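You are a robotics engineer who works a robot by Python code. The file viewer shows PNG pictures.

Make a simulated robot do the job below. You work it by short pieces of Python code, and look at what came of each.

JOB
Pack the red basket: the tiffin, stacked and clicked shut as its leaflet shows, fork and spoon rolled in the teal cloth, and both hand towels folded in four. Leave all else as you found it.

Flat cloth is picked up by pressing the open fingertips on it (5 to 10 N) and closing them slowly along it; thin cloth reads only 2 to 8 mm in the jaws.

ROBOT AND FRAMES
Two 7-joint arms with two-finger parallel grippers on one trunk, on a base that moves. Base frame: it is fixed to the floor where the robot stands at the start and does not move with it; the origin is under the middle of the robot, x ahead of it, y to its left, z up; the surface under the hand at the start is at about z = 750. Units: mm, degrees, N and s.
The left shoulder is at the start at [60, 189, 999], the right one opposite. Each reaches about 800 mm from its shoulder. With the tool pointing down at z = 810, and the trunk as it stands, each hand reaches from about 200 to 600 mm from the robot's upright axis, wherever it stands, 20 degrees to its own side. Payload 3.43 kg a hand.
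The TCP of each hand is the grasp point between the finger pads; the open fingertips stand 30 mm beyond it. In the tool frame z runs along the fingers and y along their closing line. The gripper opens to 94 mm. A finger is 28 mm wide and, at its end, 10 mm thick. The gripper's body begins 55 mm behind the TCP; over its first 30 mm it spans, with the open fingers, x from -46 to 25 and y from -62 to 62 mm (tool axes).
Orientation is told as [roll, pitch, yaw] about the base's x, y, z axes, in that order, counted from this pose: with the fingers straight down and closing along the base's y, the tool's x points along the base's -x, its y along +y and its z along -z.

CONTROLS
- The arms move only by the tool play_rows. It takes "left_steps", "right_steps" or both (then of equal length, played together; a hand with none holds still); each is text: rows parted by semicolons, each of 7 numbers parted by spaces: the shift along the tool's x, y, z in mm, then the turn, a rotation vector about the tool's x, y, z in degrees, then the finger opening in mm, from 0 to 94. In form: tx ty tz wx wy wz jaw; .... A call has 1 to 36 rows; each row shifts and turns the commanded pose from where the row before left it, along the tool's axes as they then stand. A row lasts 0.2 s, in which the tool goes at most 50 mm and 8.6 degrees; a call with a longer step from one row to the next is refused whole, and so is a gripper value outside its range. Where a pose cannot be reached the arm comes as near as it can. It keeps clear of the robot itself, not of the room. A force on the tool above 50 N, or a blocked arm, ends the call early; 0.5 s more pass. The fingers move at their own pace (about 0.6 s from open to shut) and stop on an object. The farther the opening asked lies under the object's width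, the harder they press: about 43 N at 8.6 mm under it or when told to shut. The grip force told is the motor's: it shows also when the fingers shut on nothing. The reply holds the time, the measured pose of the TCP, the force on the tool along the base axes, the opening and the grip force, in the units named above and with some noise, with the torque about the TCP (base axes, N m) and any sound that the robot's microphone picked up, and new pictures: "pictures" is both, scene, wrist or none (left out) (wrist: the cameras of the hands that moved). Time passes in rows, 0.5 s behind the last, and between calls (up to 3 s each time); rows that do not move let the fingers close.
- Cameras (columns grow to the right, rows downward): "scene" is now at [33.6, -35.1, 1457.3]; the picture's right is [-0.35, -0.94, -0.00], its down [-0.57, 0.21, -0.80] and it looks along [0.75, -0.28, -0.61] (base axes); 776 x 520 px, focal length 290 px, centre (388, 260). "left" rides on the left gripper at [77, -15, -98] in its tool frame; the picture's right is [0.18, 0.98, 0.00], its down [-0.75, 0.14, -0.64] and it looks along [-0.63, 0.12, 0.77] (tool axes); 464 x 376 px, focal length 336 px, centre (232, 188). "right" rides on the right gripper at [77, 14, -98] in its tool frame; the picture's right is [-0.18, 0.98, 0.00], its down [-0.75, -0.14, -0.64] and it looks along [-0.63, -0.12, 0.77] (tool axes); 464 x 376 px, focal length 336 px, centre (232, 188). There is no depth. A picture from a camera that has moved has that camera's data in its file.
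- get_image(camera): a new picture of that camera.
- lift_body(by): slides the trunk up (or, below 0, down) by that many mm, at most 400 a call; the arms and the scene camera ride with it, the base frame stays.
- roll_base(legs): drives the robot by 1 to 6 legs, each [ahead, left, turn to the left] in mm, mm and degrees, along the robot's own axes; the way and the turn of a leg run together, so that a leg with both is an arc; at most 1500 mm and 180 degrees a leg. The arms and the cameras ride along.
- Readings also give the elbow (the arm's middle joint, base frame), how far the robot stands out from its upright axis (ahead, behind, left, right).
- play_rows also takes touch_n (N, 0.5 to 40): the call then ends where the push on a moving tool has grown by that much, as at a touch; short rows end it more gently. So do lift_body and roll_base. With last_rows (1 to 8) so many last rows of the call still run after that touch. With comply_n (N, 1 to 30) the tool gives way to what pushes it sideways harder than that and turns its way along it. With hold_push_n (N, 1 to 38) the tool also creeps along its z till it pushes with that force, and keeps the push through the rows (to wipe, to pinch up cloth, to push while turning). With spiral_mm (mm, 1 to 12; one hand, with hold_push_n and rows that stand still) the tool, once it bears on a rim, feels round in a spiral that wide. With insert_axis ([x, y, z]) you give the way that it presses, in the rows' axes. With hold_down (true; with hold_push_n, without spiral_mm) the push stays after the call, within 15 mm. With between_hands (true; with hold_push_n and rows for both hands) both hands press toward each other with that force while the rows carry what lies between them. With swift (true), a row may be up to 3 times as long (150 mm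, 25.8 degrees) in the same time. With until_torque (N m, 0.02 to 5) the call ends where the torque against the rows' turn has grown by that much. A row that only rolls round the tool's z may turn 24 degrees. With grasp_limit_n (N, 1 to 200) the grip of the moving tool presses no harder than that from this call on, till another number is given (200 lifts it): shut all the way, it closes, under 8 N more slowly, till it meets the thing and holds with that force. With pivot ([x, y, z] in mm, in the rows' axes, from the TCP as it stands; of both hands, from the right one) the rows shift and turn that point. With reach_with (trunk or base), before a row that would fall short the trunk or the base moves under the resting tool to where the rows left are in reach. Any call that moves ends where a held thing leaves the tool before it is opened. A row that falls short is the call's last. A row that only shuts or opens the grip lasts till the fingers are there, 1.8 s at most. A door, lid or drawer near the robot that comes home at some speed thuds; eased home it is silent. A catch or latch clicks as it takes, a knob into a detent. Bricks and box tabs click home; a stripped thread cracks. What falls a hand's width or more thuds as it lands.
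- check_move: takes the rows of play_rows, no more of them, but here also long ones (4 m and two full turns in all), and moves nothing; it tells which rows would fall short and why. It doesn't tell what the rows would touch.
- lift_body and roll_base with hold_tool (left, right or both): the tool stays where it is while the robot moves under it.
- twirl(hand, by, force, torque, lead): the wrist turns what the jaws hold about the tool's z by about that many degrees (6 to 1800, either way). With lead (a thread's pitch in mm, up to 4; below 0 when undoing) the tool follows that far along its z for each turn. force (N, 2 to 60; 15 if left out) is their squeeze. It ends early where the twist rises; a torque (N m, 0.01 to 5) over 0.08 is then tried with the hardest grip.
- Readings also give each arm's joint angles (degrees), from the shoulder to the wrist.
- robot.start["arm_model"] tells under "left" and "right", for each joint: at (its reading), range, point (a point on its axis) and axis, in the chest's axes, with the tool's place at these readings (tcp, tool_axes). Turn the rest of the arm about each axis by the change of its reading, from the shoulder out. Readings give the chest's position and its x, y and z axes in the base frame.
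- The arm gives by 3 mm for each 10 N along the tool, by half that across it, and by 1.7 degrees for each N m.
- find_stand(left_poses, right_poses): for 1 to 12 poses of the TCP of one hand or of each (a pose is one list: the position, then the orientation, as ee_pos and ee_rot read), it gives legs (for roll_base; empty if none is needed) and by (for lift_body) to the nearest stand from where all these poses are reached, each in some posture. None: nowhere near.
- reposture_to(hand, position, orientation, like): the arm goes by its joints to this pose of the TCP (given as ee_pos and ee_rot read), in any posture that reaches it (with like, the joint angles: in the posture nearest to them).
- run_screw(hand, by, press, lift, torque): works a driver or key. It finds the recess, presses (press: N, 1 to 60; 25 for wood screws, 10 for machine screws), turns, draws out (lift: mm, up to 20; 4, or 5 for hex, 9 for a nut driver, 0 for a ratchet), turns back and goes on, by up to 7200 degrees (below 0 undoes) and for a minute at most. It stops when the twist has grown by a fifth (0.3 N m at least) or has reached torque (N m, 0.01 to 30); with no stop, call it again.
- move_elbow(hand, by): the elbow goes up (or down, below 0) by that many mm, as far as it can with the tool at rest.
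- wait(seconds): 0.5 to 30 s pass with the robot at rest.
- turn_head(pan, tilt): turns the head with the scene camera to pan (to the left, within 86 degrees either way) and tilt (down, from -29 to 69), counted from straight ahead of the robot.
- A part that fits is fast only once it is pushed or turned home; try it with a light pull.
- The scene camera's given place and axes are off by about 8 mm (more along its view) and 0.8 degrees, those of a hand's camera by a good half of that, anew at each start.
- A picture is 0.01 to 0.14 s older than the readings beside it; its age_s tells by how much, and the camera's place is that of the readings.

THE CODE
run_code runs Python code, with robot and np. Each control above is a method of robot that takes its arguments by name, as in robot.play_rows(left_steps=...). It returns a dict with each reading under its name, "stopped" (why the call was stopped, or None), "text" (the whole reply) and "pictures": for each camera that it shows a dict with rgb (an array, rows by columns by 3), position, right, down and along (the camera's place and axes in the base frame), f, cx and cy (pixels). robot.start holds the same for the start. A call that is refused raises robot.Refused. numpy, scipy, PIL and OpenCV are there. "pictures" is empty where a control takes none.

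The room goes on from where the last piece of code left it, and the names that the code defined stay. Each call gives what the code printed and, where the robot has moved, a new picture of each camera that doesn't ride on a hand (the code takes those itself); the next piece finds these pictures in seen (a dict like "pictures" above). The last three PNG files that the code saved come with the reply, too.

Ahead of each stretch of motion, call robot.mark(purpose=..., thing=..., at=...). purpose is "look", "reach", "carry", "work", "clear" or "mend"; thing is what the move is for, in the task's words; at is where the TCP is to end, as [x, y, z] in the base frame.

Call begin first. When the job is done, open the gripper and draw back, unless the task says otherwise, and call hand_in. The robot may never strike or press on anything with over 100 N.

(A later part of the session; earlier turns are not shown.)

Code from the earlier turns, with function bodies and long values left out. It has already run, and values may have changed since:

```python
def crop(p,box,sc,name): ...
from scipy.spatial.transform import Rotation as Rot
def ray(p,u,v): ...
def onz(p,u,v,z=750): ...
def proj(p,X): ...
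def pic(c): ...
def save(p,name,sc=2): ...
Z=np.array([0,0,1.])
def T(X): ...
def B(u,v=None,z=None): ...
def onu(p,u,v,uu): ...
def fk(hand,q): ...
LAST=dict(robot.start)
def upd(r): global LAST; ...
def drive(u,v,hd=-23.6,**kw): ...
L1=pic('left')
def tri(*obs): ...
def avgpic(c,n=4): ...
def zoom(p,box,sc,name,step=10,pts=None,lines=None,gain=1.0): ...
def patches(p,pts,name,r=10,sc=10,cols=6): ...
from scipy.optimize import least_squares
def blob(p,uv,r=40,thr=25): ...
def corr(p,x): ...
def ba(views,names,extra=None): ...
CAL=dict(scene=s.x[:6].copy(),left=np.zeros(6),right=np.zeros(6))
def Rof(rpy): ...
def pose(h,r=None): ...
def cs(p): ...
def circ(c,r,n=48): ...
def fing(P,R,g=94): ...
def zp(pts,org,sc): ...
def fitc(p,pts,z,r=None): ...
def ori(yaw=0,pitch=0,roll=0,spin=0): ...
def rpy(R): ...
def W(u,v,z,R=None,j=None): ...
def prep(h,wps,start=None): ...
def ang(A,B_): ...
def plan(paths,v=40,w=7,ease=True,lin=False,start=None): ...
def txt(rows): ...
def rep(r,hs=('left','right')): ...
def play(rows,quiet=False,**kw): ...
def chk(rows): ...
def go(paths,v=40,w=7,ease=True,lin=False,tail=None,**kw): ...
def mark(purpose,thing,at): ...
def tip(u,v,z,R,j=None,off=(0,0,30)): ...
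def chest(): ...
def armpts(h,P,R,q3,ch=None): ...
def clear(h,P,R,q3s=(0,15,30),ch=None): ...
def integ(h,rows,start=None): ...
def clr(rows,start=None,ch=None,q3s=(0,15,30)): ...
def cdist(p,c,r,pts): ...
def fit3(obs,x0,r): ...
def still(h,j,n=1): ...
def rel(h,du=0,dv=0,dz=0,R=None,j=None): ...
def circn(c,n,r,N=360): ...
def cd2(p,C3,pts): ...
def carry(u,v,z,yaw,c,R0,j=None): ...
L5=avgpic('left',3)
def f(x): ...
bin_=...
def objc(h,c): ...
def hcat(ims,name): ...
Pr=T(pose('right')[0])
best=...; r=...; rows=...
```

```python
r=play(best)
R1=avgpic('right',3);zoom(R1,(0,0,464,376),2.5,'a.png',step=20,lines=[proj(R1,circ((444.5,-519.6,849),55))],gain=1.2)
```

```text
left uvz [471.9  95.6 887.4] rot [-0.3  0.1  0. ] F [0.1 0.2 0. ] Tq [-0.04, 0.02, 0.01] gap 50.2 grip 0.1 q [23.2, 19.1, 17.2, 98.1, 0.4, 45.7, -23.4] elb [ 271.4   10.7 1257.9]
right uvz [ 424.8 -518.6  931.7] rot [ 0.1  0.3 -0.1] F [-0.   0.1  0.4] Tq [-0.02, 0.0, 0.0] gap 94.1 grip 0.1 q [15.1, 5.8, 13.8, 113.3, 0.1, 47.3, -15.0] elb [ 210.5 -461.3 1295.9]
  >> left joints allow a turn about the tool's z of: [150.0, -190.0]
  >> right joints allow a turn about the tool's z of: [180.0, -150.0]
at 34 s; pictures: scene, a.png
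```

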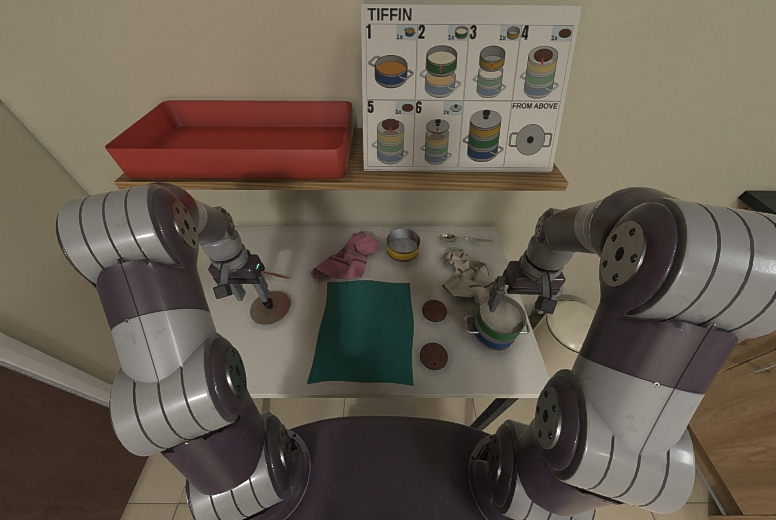

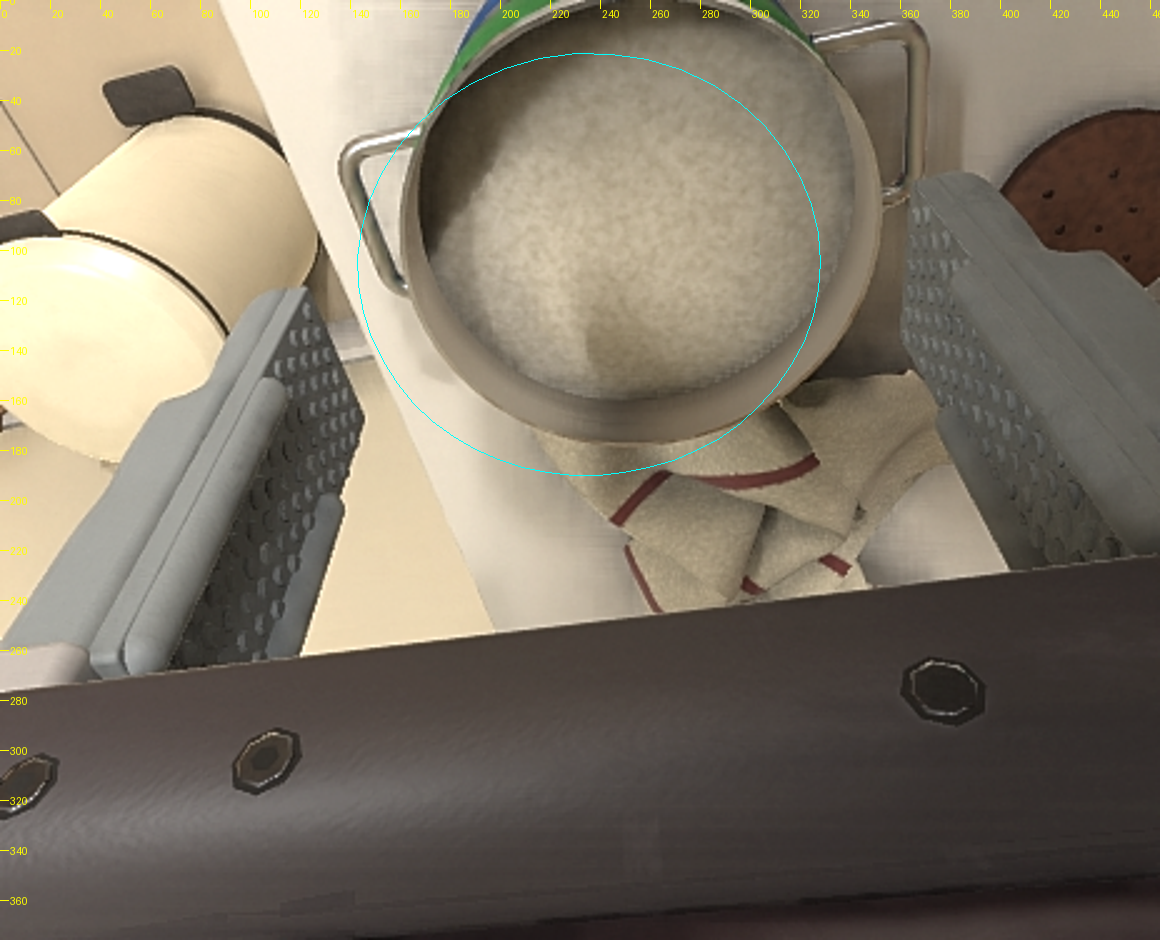

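```python
OFL=dict(a=(121.3,86.5),b=(123,143),c=(348,127.5),d=(325,176),s1=(27.5,265),s2=(134,277),s3=(365,304),s4=(449.5,313))
OFR=dict(a=(122,114.5),b=(146,167),c=(365,73),d=(360.5,133),s1=(9,314),s2=(106.5,304.5),s3=(377,276))
patches(L1,OFL,'a.png',r=14,sc=9,cols=4);patches(R1,OFR,'b.png',r=14,sc=9,cols=4)
```

```text
at 34 s; pictures: a.png, b.png
```

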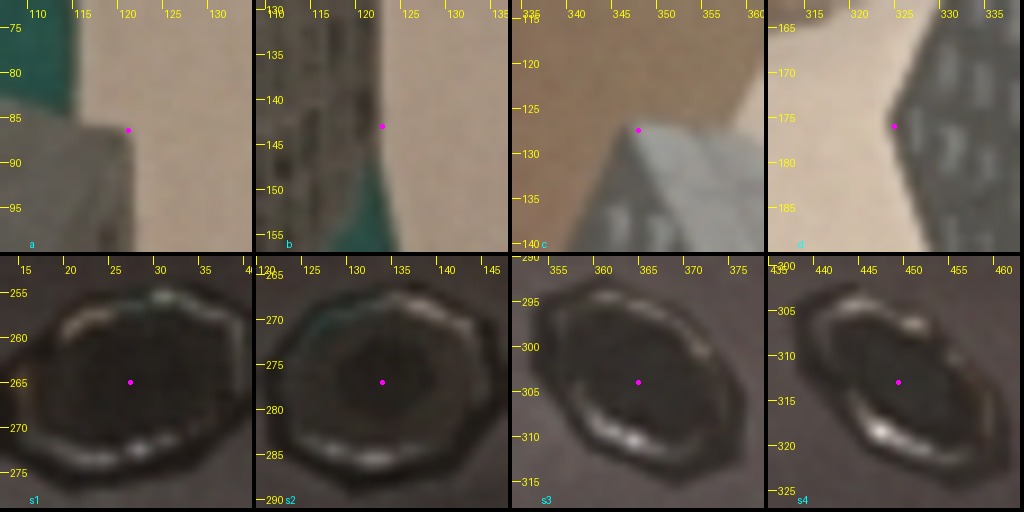

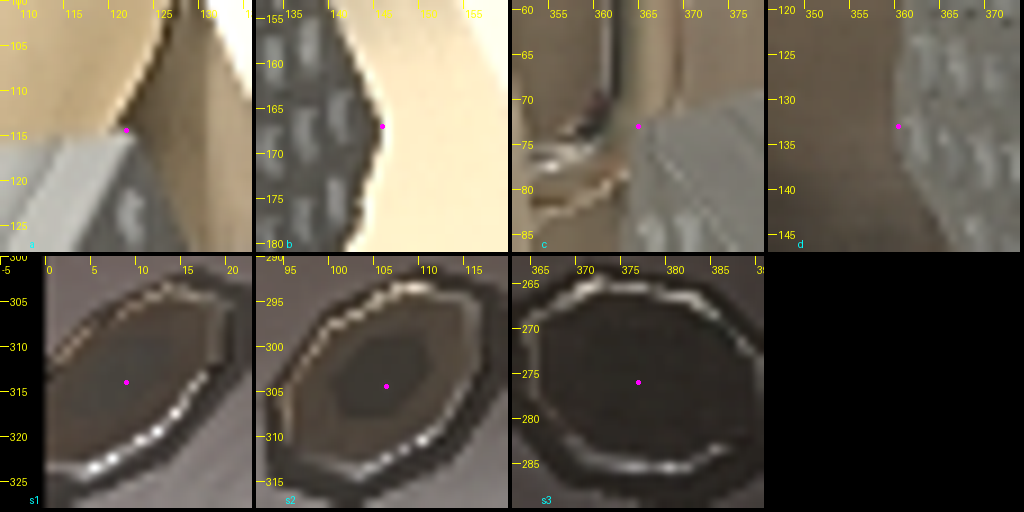

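```python
OFL.update(a=(121.7,86.3),c=(346.8,126.6),d=(324.2,176),s1=(27.5,264.7),s2=(134.3,276.7),s3=(365,303.3),s4=(450,312.7))
OFR.update(a=(122.5,114.7),c=(364.6,72.6),d=(360,133),s1=(8,313.5),s2=(106.3,303.6),s3=(377.4,275.6))
def intool(p,P,R):
    q=dict(p);q['position']=R.T@(p['position']-P)
    for k in('right','down','along'): q[k]=R.T@p[k]
    return q
Rn=pic('right');Ln=pic('left')
TR=intool(Rn,*pose('right'));TL=intool(Ln,*pose('left'))
print(TL['position'],TR['position'],np.round(TL['along'],3).tolist(),np.round(TR['along'],3).tolist())
def f(x):
    w,zt,g_,sx,sz,ya,yb=x[12:19];res=[]
    Xs=dict(a=(w,-g_,zt),b=(-w,-g_,zt),c=(w,g_,zt),d=(-w,g_,zt),s1=(sx,-ya,sz),s2=(sx,-yb,sz),s3=(sx,yb,sz),s4=(sx,ya,sz))
    for cam,O,c in((TL,OFL,x[:6]),(TR,OFR,x[6:12])):
        q=corr(cam,c)
        for k,uv in O.items(): res+=list((proj(q,Xs[k])-uv)/(2.0 if k in'bd' else 0.8))
        res+=list(c/[.5,.5,.5,3,3,4])
    return np.r_[res,(w-14)/0.7,(zt-30)/0.7,(g_-47)/0.5,(sx-25)/2]
s_=least_squares(f,np.r_[np.zeros(12),14,30,47,25,-70,45,23]);print(np.round(s_.x,2).tolist(),s_.fun)
CAL['left']=s_.x[:6].copy();CAL['right']=s_.x[6:12].copy()
def cam(c,n=3): return corr(avgpic(c,n),CAL[c])
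R1c=corr(R1,CAL['right'])
gr=zp([(402,200),(415,300),(470,385),(560,432),(640,443),(740,420),(830,345),(880,230),(865,130),(820,60)],(0,0),2.5)
print(fit3([(R1c,gr)],[444,-519,849],55))
print(fit3([(corr(L5,CAL['left']),bin_)],[444,-518,803],53.5))
```

```text
[ 77.6 -14.1 -98.1] [ 77.6  14.6 -98.9] [-0.631, 0.12, 0.766] [-0.632, -0.117, 0.766]
[-0.16, -0.25, -0.29, -0.06, 1.05, 0.8, -0.31, -0.07, -0.17, -5.01, 3.21, 10.2, 13.57, 29.89, 47.53, 23.85, -63.14, 39.57, 21.67] [-0.1  0.2 -0.   0.2 -0.1 -0.1 -0.1 -0.3 -0.1 -0.1  0.2  0.1  0.  -0.2  0.   0.2 -0.3 -0.5 -0.6 -0.   0.3  0.2  0.3 -0.2 -0.1  0.2 -0.2 -0.1  0.   0.8  0.2
  0.3 -0.3 -0.  -0.  -0.2 -0.6 -0.1 -0.3 -1.7  1.1  2.5 -0.6 -0.2  1.1 -0.6]
(array([ 444.7, -513.4,  843.1]), 0.42)
(array([ 444.5, -520.9,  806.5]), 0.67)
at 34 s; pictures: none, as the robot has not moved
```

```python
GR=np.array([444.7,-513.4,843.1])
mark('work','green tiffin tier',(GR[0],GR[1],GR[2]+30))
r=go({'right':[W(GR[0],GR[1],GR[2]+52,ori()),W(GR[0],GR[1],GR[2]+35,ori())]},v=[25,12])
r=play(still('right',94,10),hold_push_n=34)
R2=cam('right');zoom(R2,(0,0,464,376),2,'a.png',step=20,gain=1.2)
```

```text
right uvz [ 444.6 -513.9  877.5] rot [ 0.1 -0.1 -0.2] F [-0.1  0.3  0.2] Tq [-0.05, -0.0, 0.01] gap 94.1 grip 0.0 q [13.5, 12.6, 17.9, 111.2, 0.2, 38.0, -13.4] elb [ 253.1 -469.  1273.9]
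  >> right joints allow a turn about the tool's z of: [180.0, -160.0]
right uvz [ 445.3 -513.4  875. ] rot [ 0.3 -0.5 -0.2] F [-2.7 -4.2 33.8] Tq [0.25, 0.21, 0.03] gap 94.1 grip 0.0 q [13.6, 13.4, 18.1, 110.6, 0.8, 37.6, -14.0] elb [ 256.9 -470.6 1272.1]
  >> left_mean force: [0.23, 0.02, 0.12]
  >> right_mean force: [-3.12, -2.09, 27.95]
  >> right joints allow a turn about the tool's z of: [180.0, -160.0]
  >> heard: snap
at 38 s; pictures: scene, a.png
```

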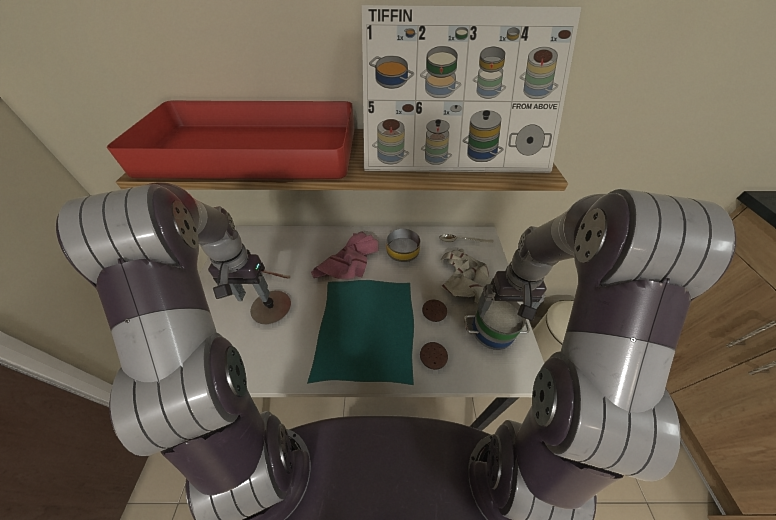

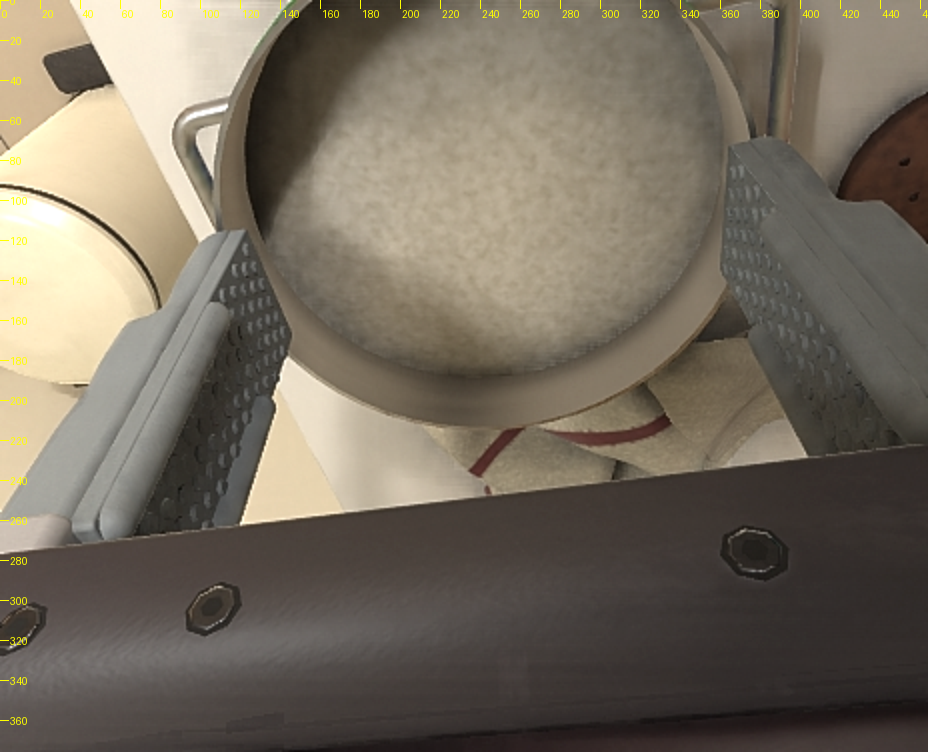

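```python
def shoulder(h):
    C,A=chest();return T(C+A@np.array([59.2,189.5 if h=='left' else -188.1,0.4]))
def yawto(h,u,v):
    s_=shoulder(h);return np.degrees(np.arctan2(v-s_[1],u-s_[0]))
Ry=ori(9,38)
rows=plan({'right':[rel('right',0,0,38),tip(530,-430,880,ori(2,15),70),tip(610,-362,835,ori(8,34),45),tip(655,-348,822,Ry,36)]},v=[20,40,40,30])
clr(rows);r=chk(rows)
mark('reach','yellow tiffin tier',T(tip(750,-333,795,Ry)[0]))
r=play(rows)
R3=cam('right');zoom(R3,(0,0,464,376),2.5,'a.png',step=20,lines=[proj(R3,circ((734,-280,801),55))],gain=1.2)
```

```text
right clear min 80 at row 10 of 11, end 80; wrist dist max 407
11 rows: every row is in reach
right uvz [ 635.6 -350.2  831. ] rot [ -0.2 -37.7   9.4] F [0.  0.4 0.4] Tq [-0.06, 0.03, -0.02] gap 36.0 grip 0.0 q [-9.3, 18.5, 46.3, 76.9, -19.6, 0.5, 19.6] elb [ 318.3 -401.1 1184.9]
  >> right joints allow a turn about the tool's z of: [170.0, -330.0]
at 41 s; pictures: scene, a.png
```

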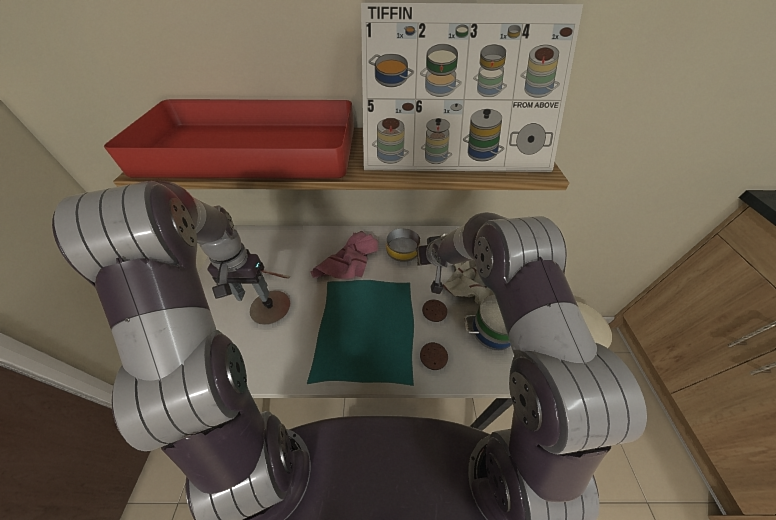

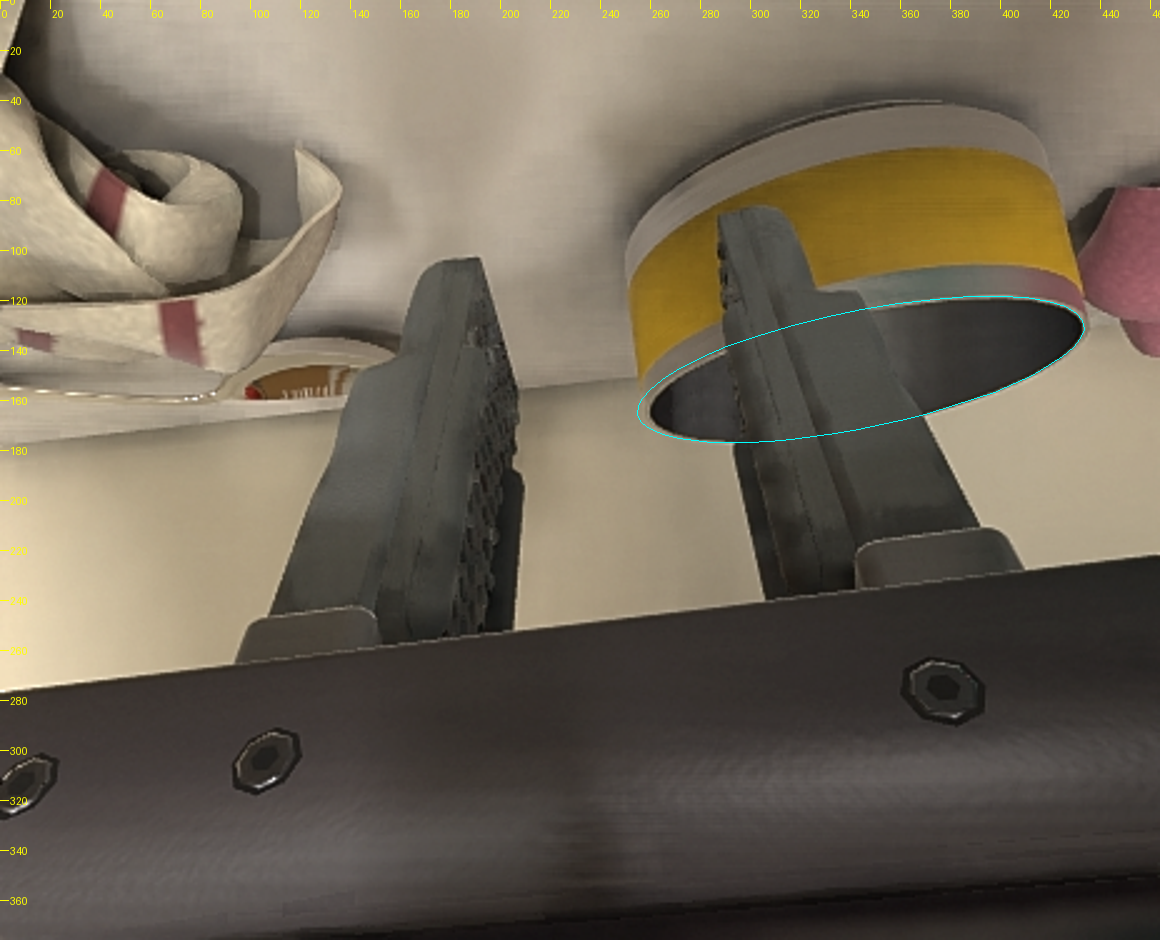

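```python
yin=zp([(650,412),(670,383),(720,353),(880,311),(980,298),(1050,304),(1083,328),(1050,364),(990,394),(930,411),(700,439),(665,430)],(0,0),2.5)
yc,e=fit3([(R3,yin)],[734,-280,801],53.5);print(yc,e)
def startpose(h,k=0.42):
    P,R=pose(h);F=np.array(LAST[h+'_ft_force']);fz=F@R[:,2]
    return (P+k*fz*R[:,2] if abs(fz)>4 else P),R
a=np.radians(9);fw=np.array([np.cos(a),np.sin(a)]);lf=np.array([-np.sin(a),np.cos(a)])
w0=yc[:2]-54*lf
g1=w0+8*fw;g0=w0+3*fw;gm=w0-45*fw
rows=plan({'right':[tip(*gm,yc[2]+17,Ry,28),tip(*g0,yc[2]+14,Ry,24),tip(*g1,yc[2]-9,Ry,24)]},v=[30,20,10]);clr(rows)
r=play(rows)
R4=cam('right',2);zoom(R4,(0,0,464,376),2.5,'a.png',step=20,lines=[proj(R4,circ(yc,55))],gain=1.2)
```

```text
[ 734.6 -278.2  800.8] 0.38
right clear min 21 at row 4 of 8, end 33; wrist dist max 502
right uvz [ 733.3 -333.1  815. ] rot [ -0.5 -38.1   9.6] F [-0.3  0.3  0.3] Tq [-0.04, -0.01, -0.02] gap 25.1 grip 0.0 q [-9.4, 52.4, 10.5, 71.2, -3.1, 7.6, 3.0] elb [ 391.2 -388.7 1142. ]
  >> right joints allow a turn about the tool's z of: [170.0, -180.0]
at 43 s; pictures: scene, a.png
```

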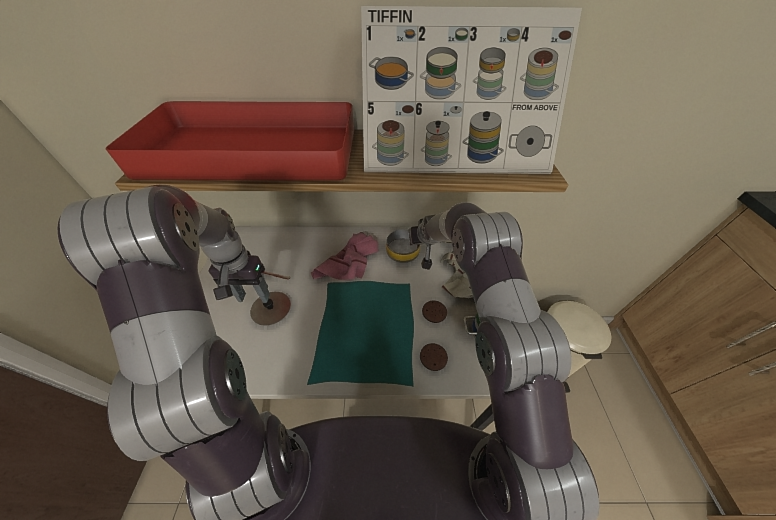

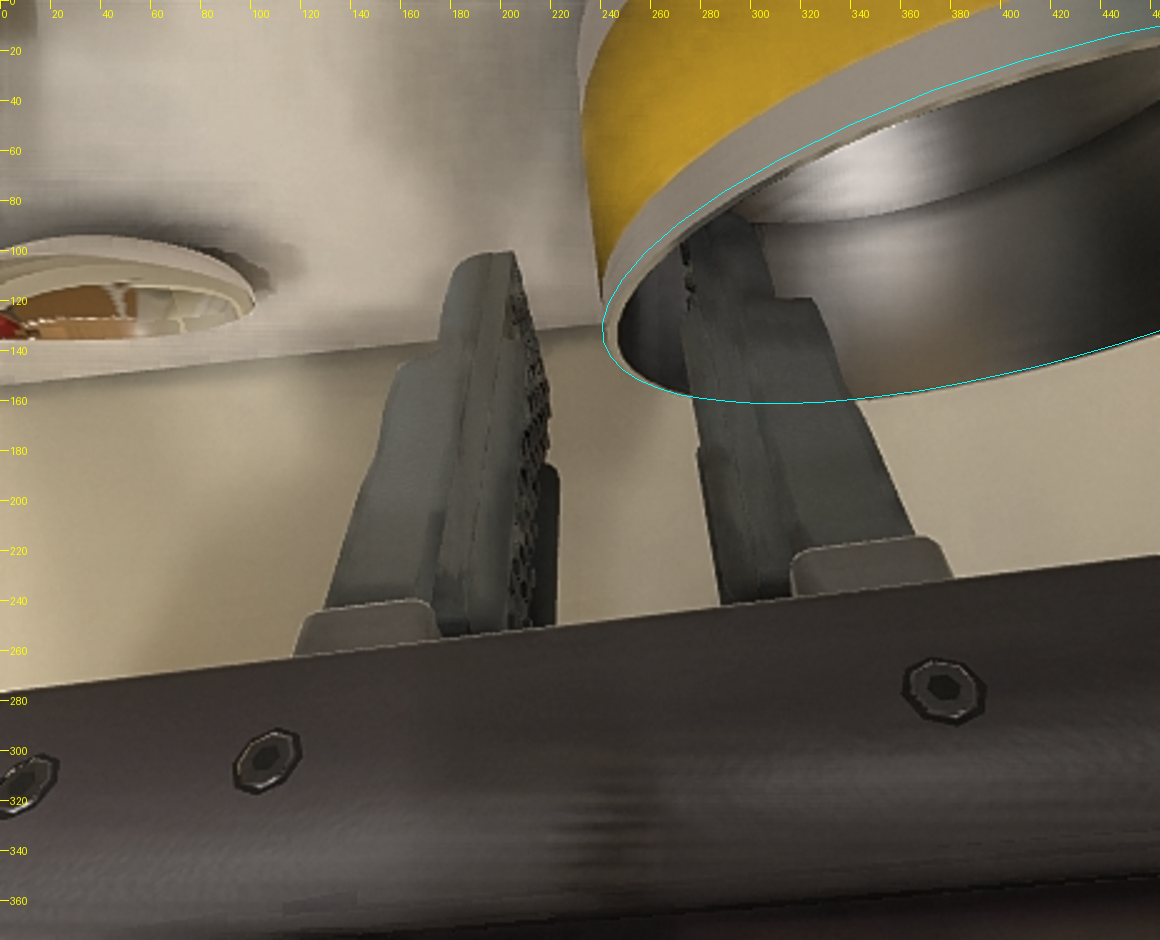

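```python
r=play(still('right',12,1),quiet=True) if False else play({'right':[[0]*6+[12],[0]*6+[0],[0]*6+[0]]})
P,RY=pose('right');cY=RY.T@(B(*yc)-P);print(cY)
mark('carry','yellow tiffin tier',T(carry(445,-513.4,889,-31,cY,RY)[0]))
rows=plan({'right':[carry(730,-279,818,0,cY,RY),carry(630,-290,826,0,cY,RY),carry(530,-340,895,-15,cY,RY),carry(450,-405,917,-28,cY,RY)]},v=[12,35,40,35]);clr(rows);chk(rows)
r=play(rows)
R5=cam('right');zoom(R5,(0,0,464,376),2.5,'a.png',step=20,lines=[proj(R5,circ((445,-513.4,845),55)),proj(R5,circ(objc('right',cY),55))],gain=1.2)
```

```text
right uvz [ 732.9 -332.8  815.2] rot [ -0.6 -37.9   9.1] F [-0.   1.1  0.9] Tq [-0.07, 0.02, -0.05] gap 5.0 grip 43.1 q [-9.6, 52.3, 10.7, 71.0, -6.4, 8.0, 6.7] elb [ 391.1 -387.8 1141.9]
  >> left_mean force: [0.06, -0.03, -0.05]
  >> right_mean force: [0.07, 0.68, 0.64]
  >> right joints allow a turn about the tool's z of: [170.0, -180.0]
[ 0.8 53.9 17.1]
right clear min 24 at row 1 of 13, end 201; wrist dist max 502
13 rows: every row is in reach
right uvz [ 422.4 -455.   930.5] rot [  0.  -37.9 -18.8] F [-0.3  0.6 -0.8] Tq [-0.13, 0.02, -0.04] gap 5.0 grip 42.7 q [-6.2, -19.3, 32.8, 134.3, -101.5, 15.3, 122.1] elb [ 130.4 -433.2 1304. ]
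  >> right joints allow a turn about the tool's z of: [50.0, -310.0]
at 47 s; pictures: scene, a.png
```

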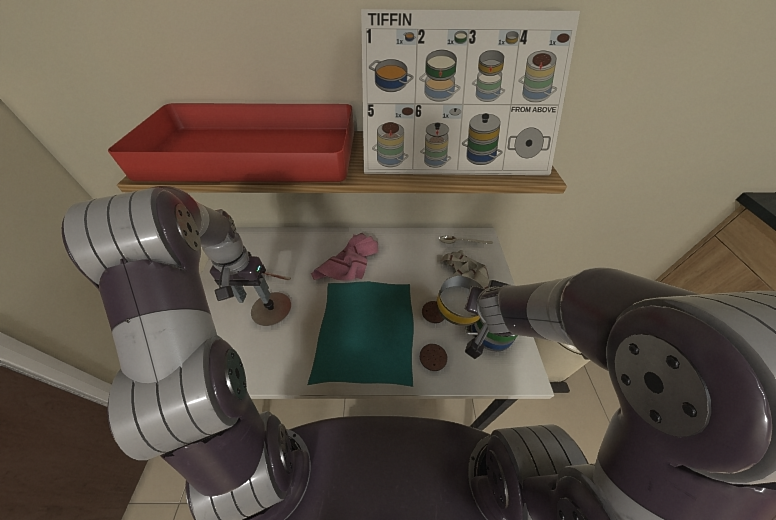

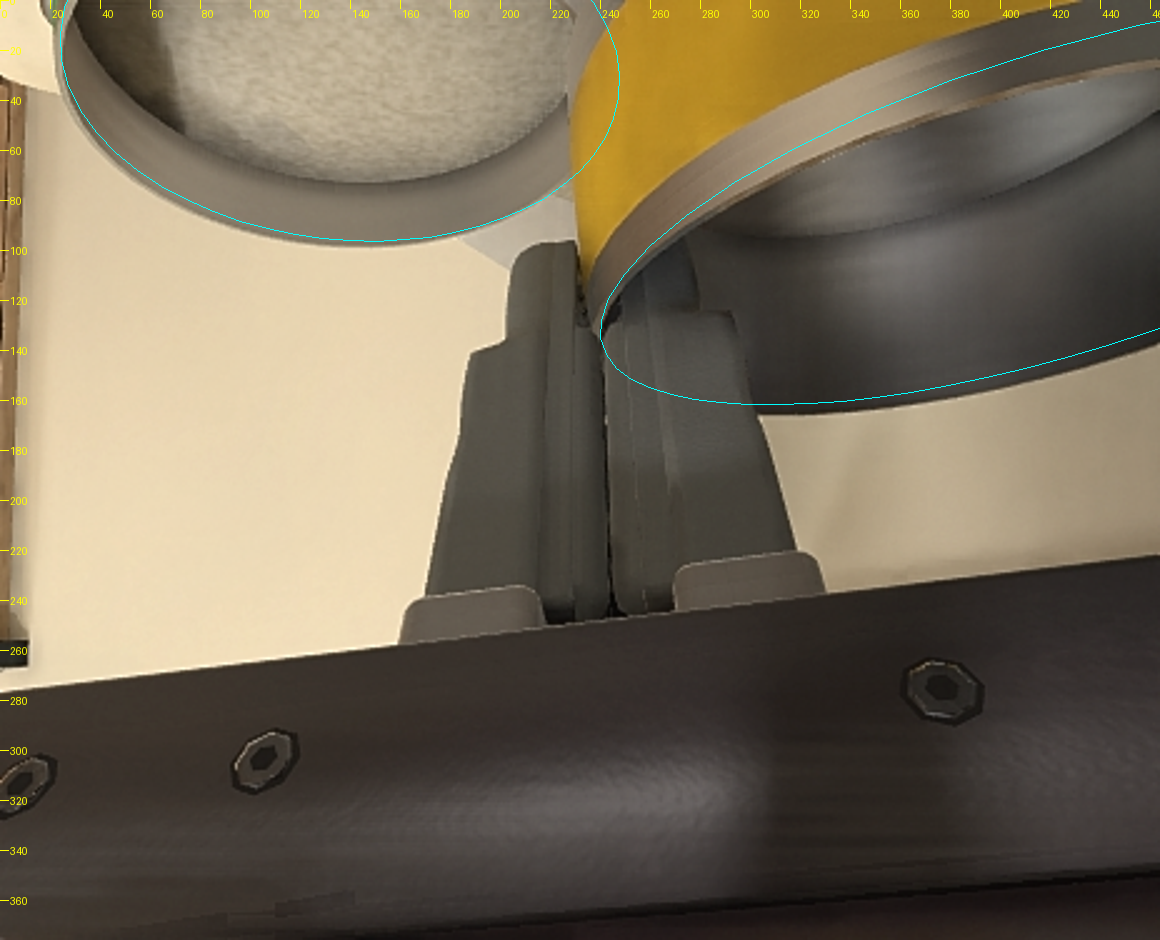

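```python
o=(0,0)
gout=zp([(55,30),(62,85),(100,150),(170,205),(260,238),(350,247),(450,240),(520,218),(565,192)],o,2.5)
grice=zp([(85,30),(130,92),(200,142),(280,172),(370,183),(460,171),(530,138)],o,2.5)
f=lambda x:np.r_[cdist(R5,x[:3],55,gout),cdist(R5,[x[0],x[1],x[3]],53.2,grice)]
s_=least_squares(f,[445,-513,845,827],diff_step=1e-4);print(s_.x,s_.fun);gc=s_.x[:3]
yrim=zp([(770,415),(850,414),(950,402),(1050,378),(1155,344)],o,2.5)
yin=zp([(615,305),(660,256),(740,200),(830,156),(930,118),(1040,87),(1150,68)],o,2.5)
yband=zp([(593,290),(620,237),(680,175),(760,120),(860,68),(960,30),(1060,3)],o,2.5)
c0=objc('right',cY)
def f(x):
    n=B(x[3]/57.3,x[4]/57.3,1);n/=np.linalg.norm(n);c=B(*x[:3])
    return np.r_[cd2(R5,circn(c,n,55),yrim),cd2(R5,circn(c,n,53.5),yin),cd2(R5,circn(c-n*6.5,n,55),yband),x[3]/3,x[4]/3]
s_=least_squares(f,np.r_[c0,0.1,0.1],diff_step=1e-4,x_scale=1);print(c0,s_.x,s_.fun)
P,R=pose('right');cY2=R.T@(B(*s_.x[:3])-P);nY=B(s_.x[3]/57.3,s_.x[4]/57.3,1);nY/=np.linalg.norm(nY)
RY2=Rot.from_rotvec(np.cross(nY,Z)).as_matrix()@R
for yw in(-3,-10,-18):
    rows=plan({'right':[carry(gc[0],gc[1]+25,915,yw*.8,cY2,RY2),carry(gc[0],gc[1],905,yw,cY2,RY2),carry(gc[0],gc[1],885,yw,cY2,RY2)]},v=[30,15,10]);chk(rows)
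```

```text
[ 444.4 -513.8  847.6  828.3] [-0.7  0.8  0.2 -1.  -0.8  0.7  0.5  0.2 -0.3  0.5  0.2 -0.1 -0.2 -0.2 -0.2  0.2]
[ 449.1 -407.2  916.5] [ 452.5 -409.5  917.6   -1.2   -0.9] [ 0.5 -0.4 -1.  -0.1  1.  -0.6  0.1 -0.2  0.   0.2  0.5  1.8  0.1  1.3  0.5 -0.2 -1.1 -1.3 -0.7 -0.4 -0.3]
8 rows: every row is in reach
8 rows: every row is in reach
8 rows: every row is in reach
at 47 s; pictures: scene
```

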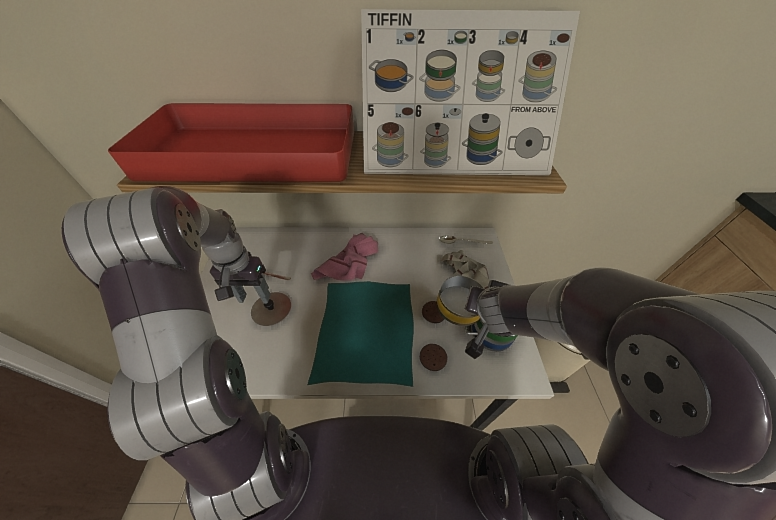

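```python
r=go({'right':[carry(gc[0]+1,gc[1]+25,916,-10,cY2,RY2),carry(gc[0],gc[1],909,-12,cY2,RY2)]},v=[30,15]);print(objc('right',cY2))
r=go({'right':[carry(gc[0],gc[1],884,-12,cY2,RY2)]},v=3,ease=False,touch_n=4);print(objc('right',cY2))
R6=cam('right',2);zoom(R6,(0,0,464,376),2,'a.png',step=20,gain=1.2)
```

```text
right uvz [ 406.2 -551.5  922.6] rot [ -1.9 -37.2 -29.7] F [-0.5  0.4 -0.9] Tq [-0.08, 0.01, 0.0] gap 5.0 grip 43.0 q [14.6, -19.2, 35.4, 132.6, -113.3, 11.9, 126.0] elb [ 136.5 -442.3 1300.1]
  >> right joints allow a turn about the tool's z of: [50.0, -320.0]
[ 444.8 -513.5  908.1]
right uvz [ 406.  -552.   908.4] rot [ -1.4 -37.  -30. ] F [-0.3  0.6 -0.3] Tq [-0.11, 0.02, -0.02] gap 5.0 grip 42.9 q [15.0, -18.9, 39.3, 131.2, -125.6, 12.7, 138.4] elb [ 147.6 -445.2 1294. ]
  >> right joints allow a turn about the tool's z of: [30.0, -330.0]
  >> stopped in row 8 (right hand): the force on the tool changed by as much as was asked; the commanded pose now lies on the row's line, as far along as the tool got
STOPPED stopped in row 8 (right hand): the force on the tool changed by as much as was asked; the commanded pose now lies on the row's line, as far along as the tool got
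[ 444.6 -513.9  894.2]
at 50 s; pictures: scene, a.png
```

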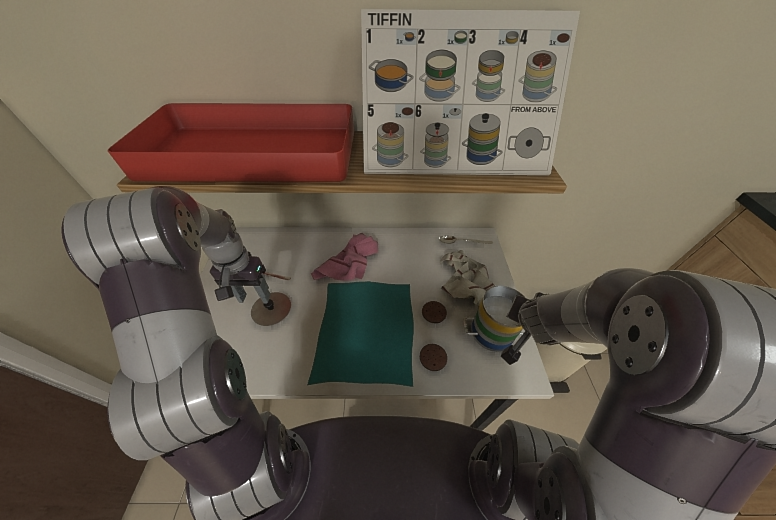

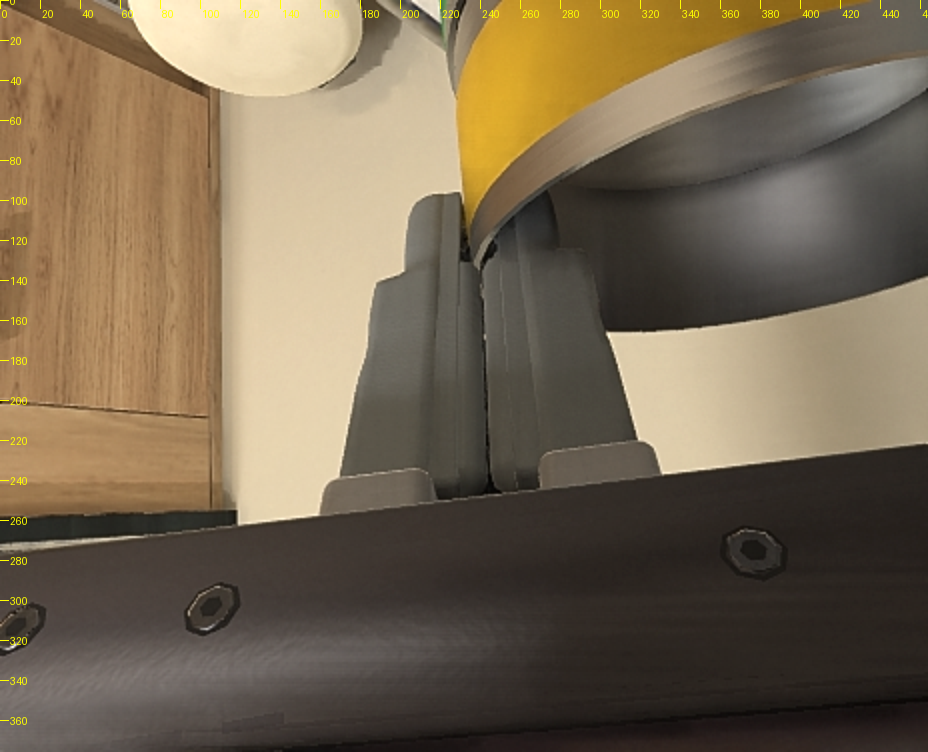

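```python
r=play(still('right',24,2),quiet=True)
rows=plan({'right':[rel('right',0,0,32,ori(-30,32),30),W(430,-530,950,ori(-18,12),70),W(444,-513.6,940,ori(-12,0),94)]},v=[20,25,20]);r=chk(rows)
mark('work','yellow tiffin tier',(444.6,-513.6,919))
if 'every row' in r['text']:
    r=play(rows)
    R7=cam('right',2);zoom(R7,(0,0,464,376),2.5,'a.png',step=20,lines=[proj(R7,circ((444.7,-513.5,890),55))],gain=1.2)
    zoom(cam('scene'),(450,270,550,360),9,'b.png',gain=1.5)
```

```text
8 rows: every row is in reach
right uvz [ 444.6 -513.2  939.7] rot [ -0.3   0.2 -12.1] F [0.1 0.1 0.1] Tq [-0.03, 0.01, 0.01] gap 94.1 grip 0.0 q [13.1, 20.0, -8.7, 121.8, -0.3, 47.1, -0.8] elb [ 228.2 -462.4 1305. ]
  >> right joints allow a turn about the tool's z of: [170.0, -170.0]
at 54 s; pictures: scene, a.png, b.png
```

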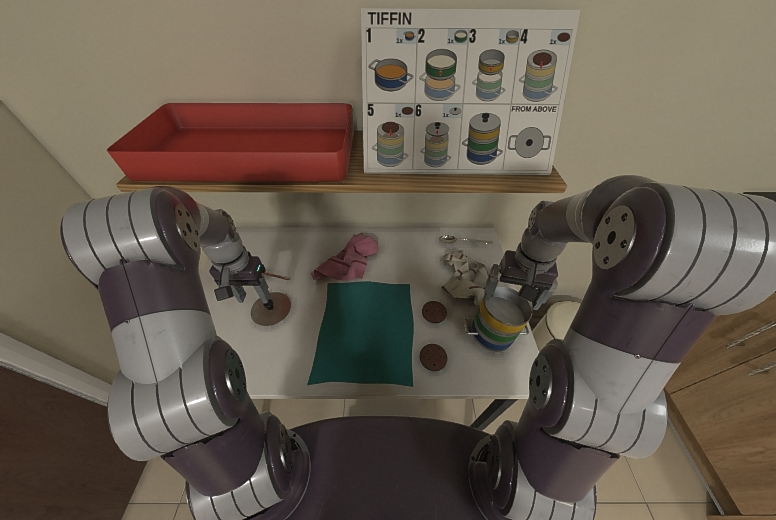

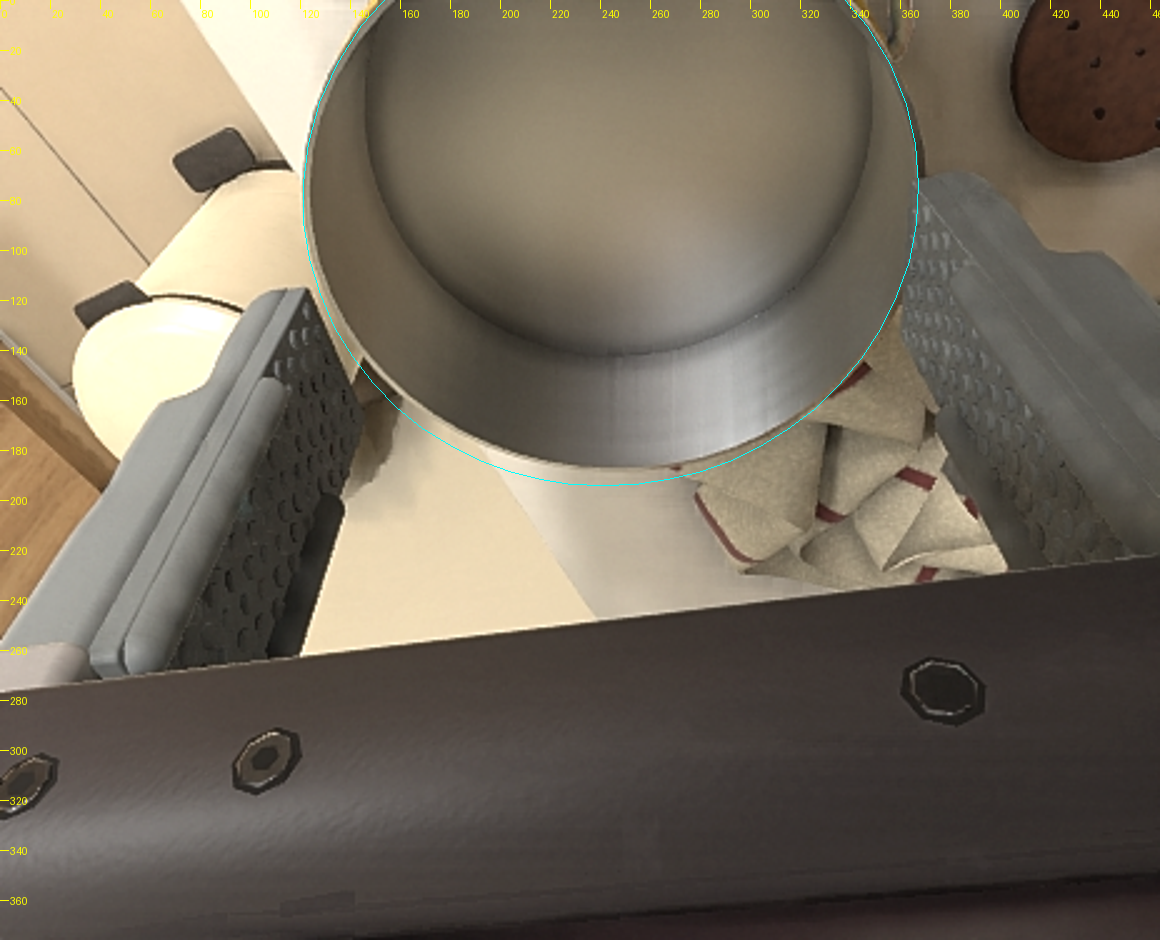

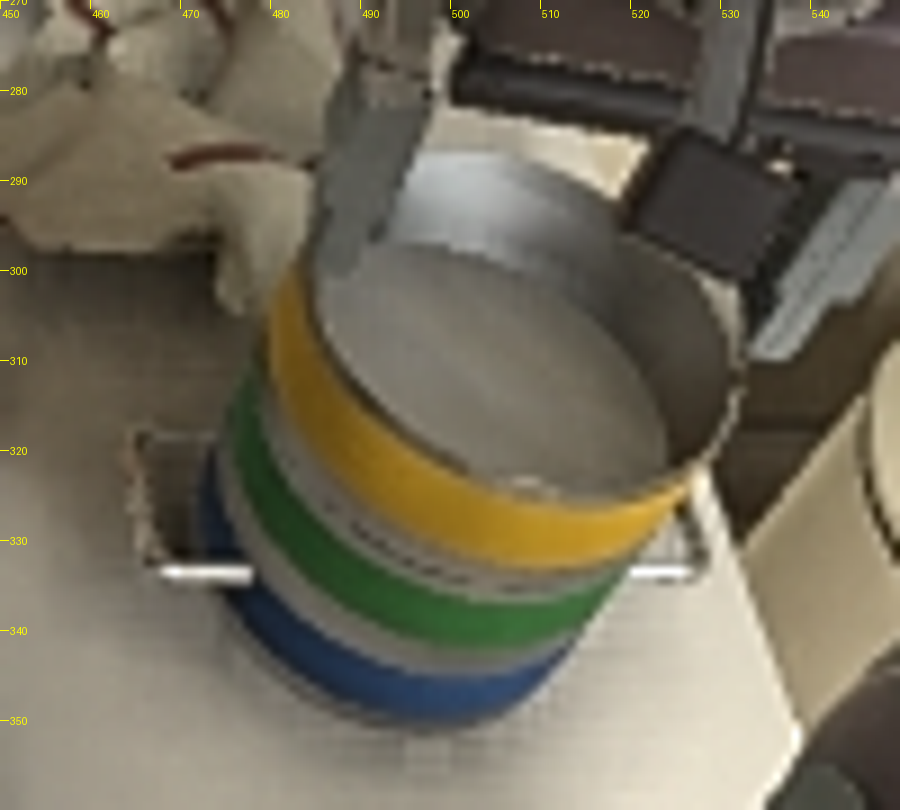

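```python
yo=zp([(372,5),(322,80),(302,180),(320,290),(380,385),(480,445),(600,468),(700,460),(800,415),(880,335),(924,170),(905,80)],(0,0),2.5)
yc2,e=fit3([(R7,yo)],[444,-513,890],55);print(yc2,e)
yfl=zp([(366,100),(385,205),(450,293),(540,343),(620,355),(720,337),(810,275),(868,150)],(0,0),2.5)
print('floor',least_squares(lambda x:cdist(R7,[yc2[0],yc2[1],x[0]],53.5,yfl),[850],diff_step=1e-4).x)
r=go({'right':[W(yc2[0],yc2[1],yc2[2]+35,ori(-12))]},v=10)
r=play(still('right',94,10),hold_push_n=34)
```

```text
[ 442.9 -512.3  889.1] 1.61
floor [844.5]
right uvz [ 442.2 -513.3  926.1] rot [  0.6  -0.2 -12.1] F [-1.2 -0.6  6. ] Tq [0.28, 0.04, 0.07] gap 94.1 grip 0.1 q [13.8, 20.5, -7.5, 123.0, 1.0, 43.8, -2.4] elb [ 233.9 -465.3 1301.9]
  >> right joints allow a turn about the tool's z of: [170.0, -170.0]
right uvz [ 442.  -512.8  924.1] rot [  2.4  -0.2 -11.9] F [-2.5 -3.9 34.6] Tq [1.23, 0.22, 0.12] gap 94.1 grip 0.1 q [14.8, 21.1, -7.2, 122.5, 3.5, 43.6, -5.3] elb [ 236.2 -468.5 1301. ]
  >> left_mean force: [0.05, 0.07, 0.07]
  >> right_mean force: [-3.86, -1.31, 29.39]
  >> right joints allow a turn about the tool's z of: [170.0, -170.0]
at 57 s; pictures: scene
```

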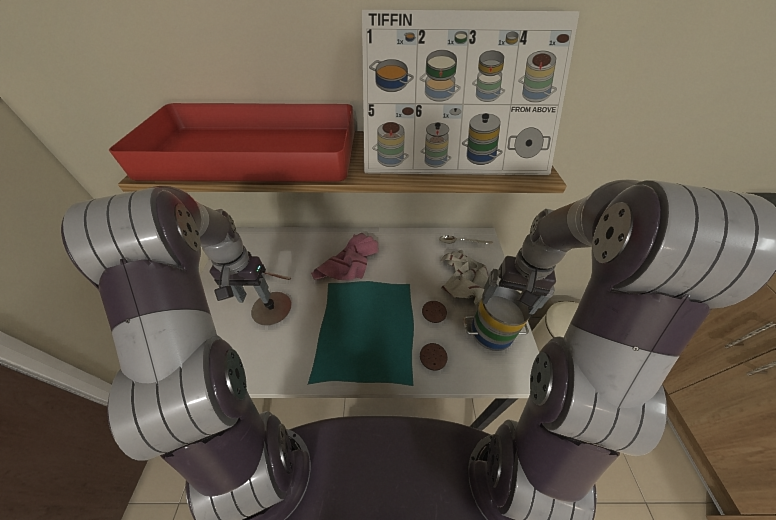

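```python
R8=cam('right',2);zoom(R8,(0,0,464,376),2.5,'a.png',step=20,lines=[proj(R8,circ((444.7,-513.5,890),55))],gain=1.2)
Sx=cam('scene',6);zoom(Sx,(455,280,545,360),11,'b.png',gain=1.6)
```

```text
at 57 s; pictures: a.png, b.png
```

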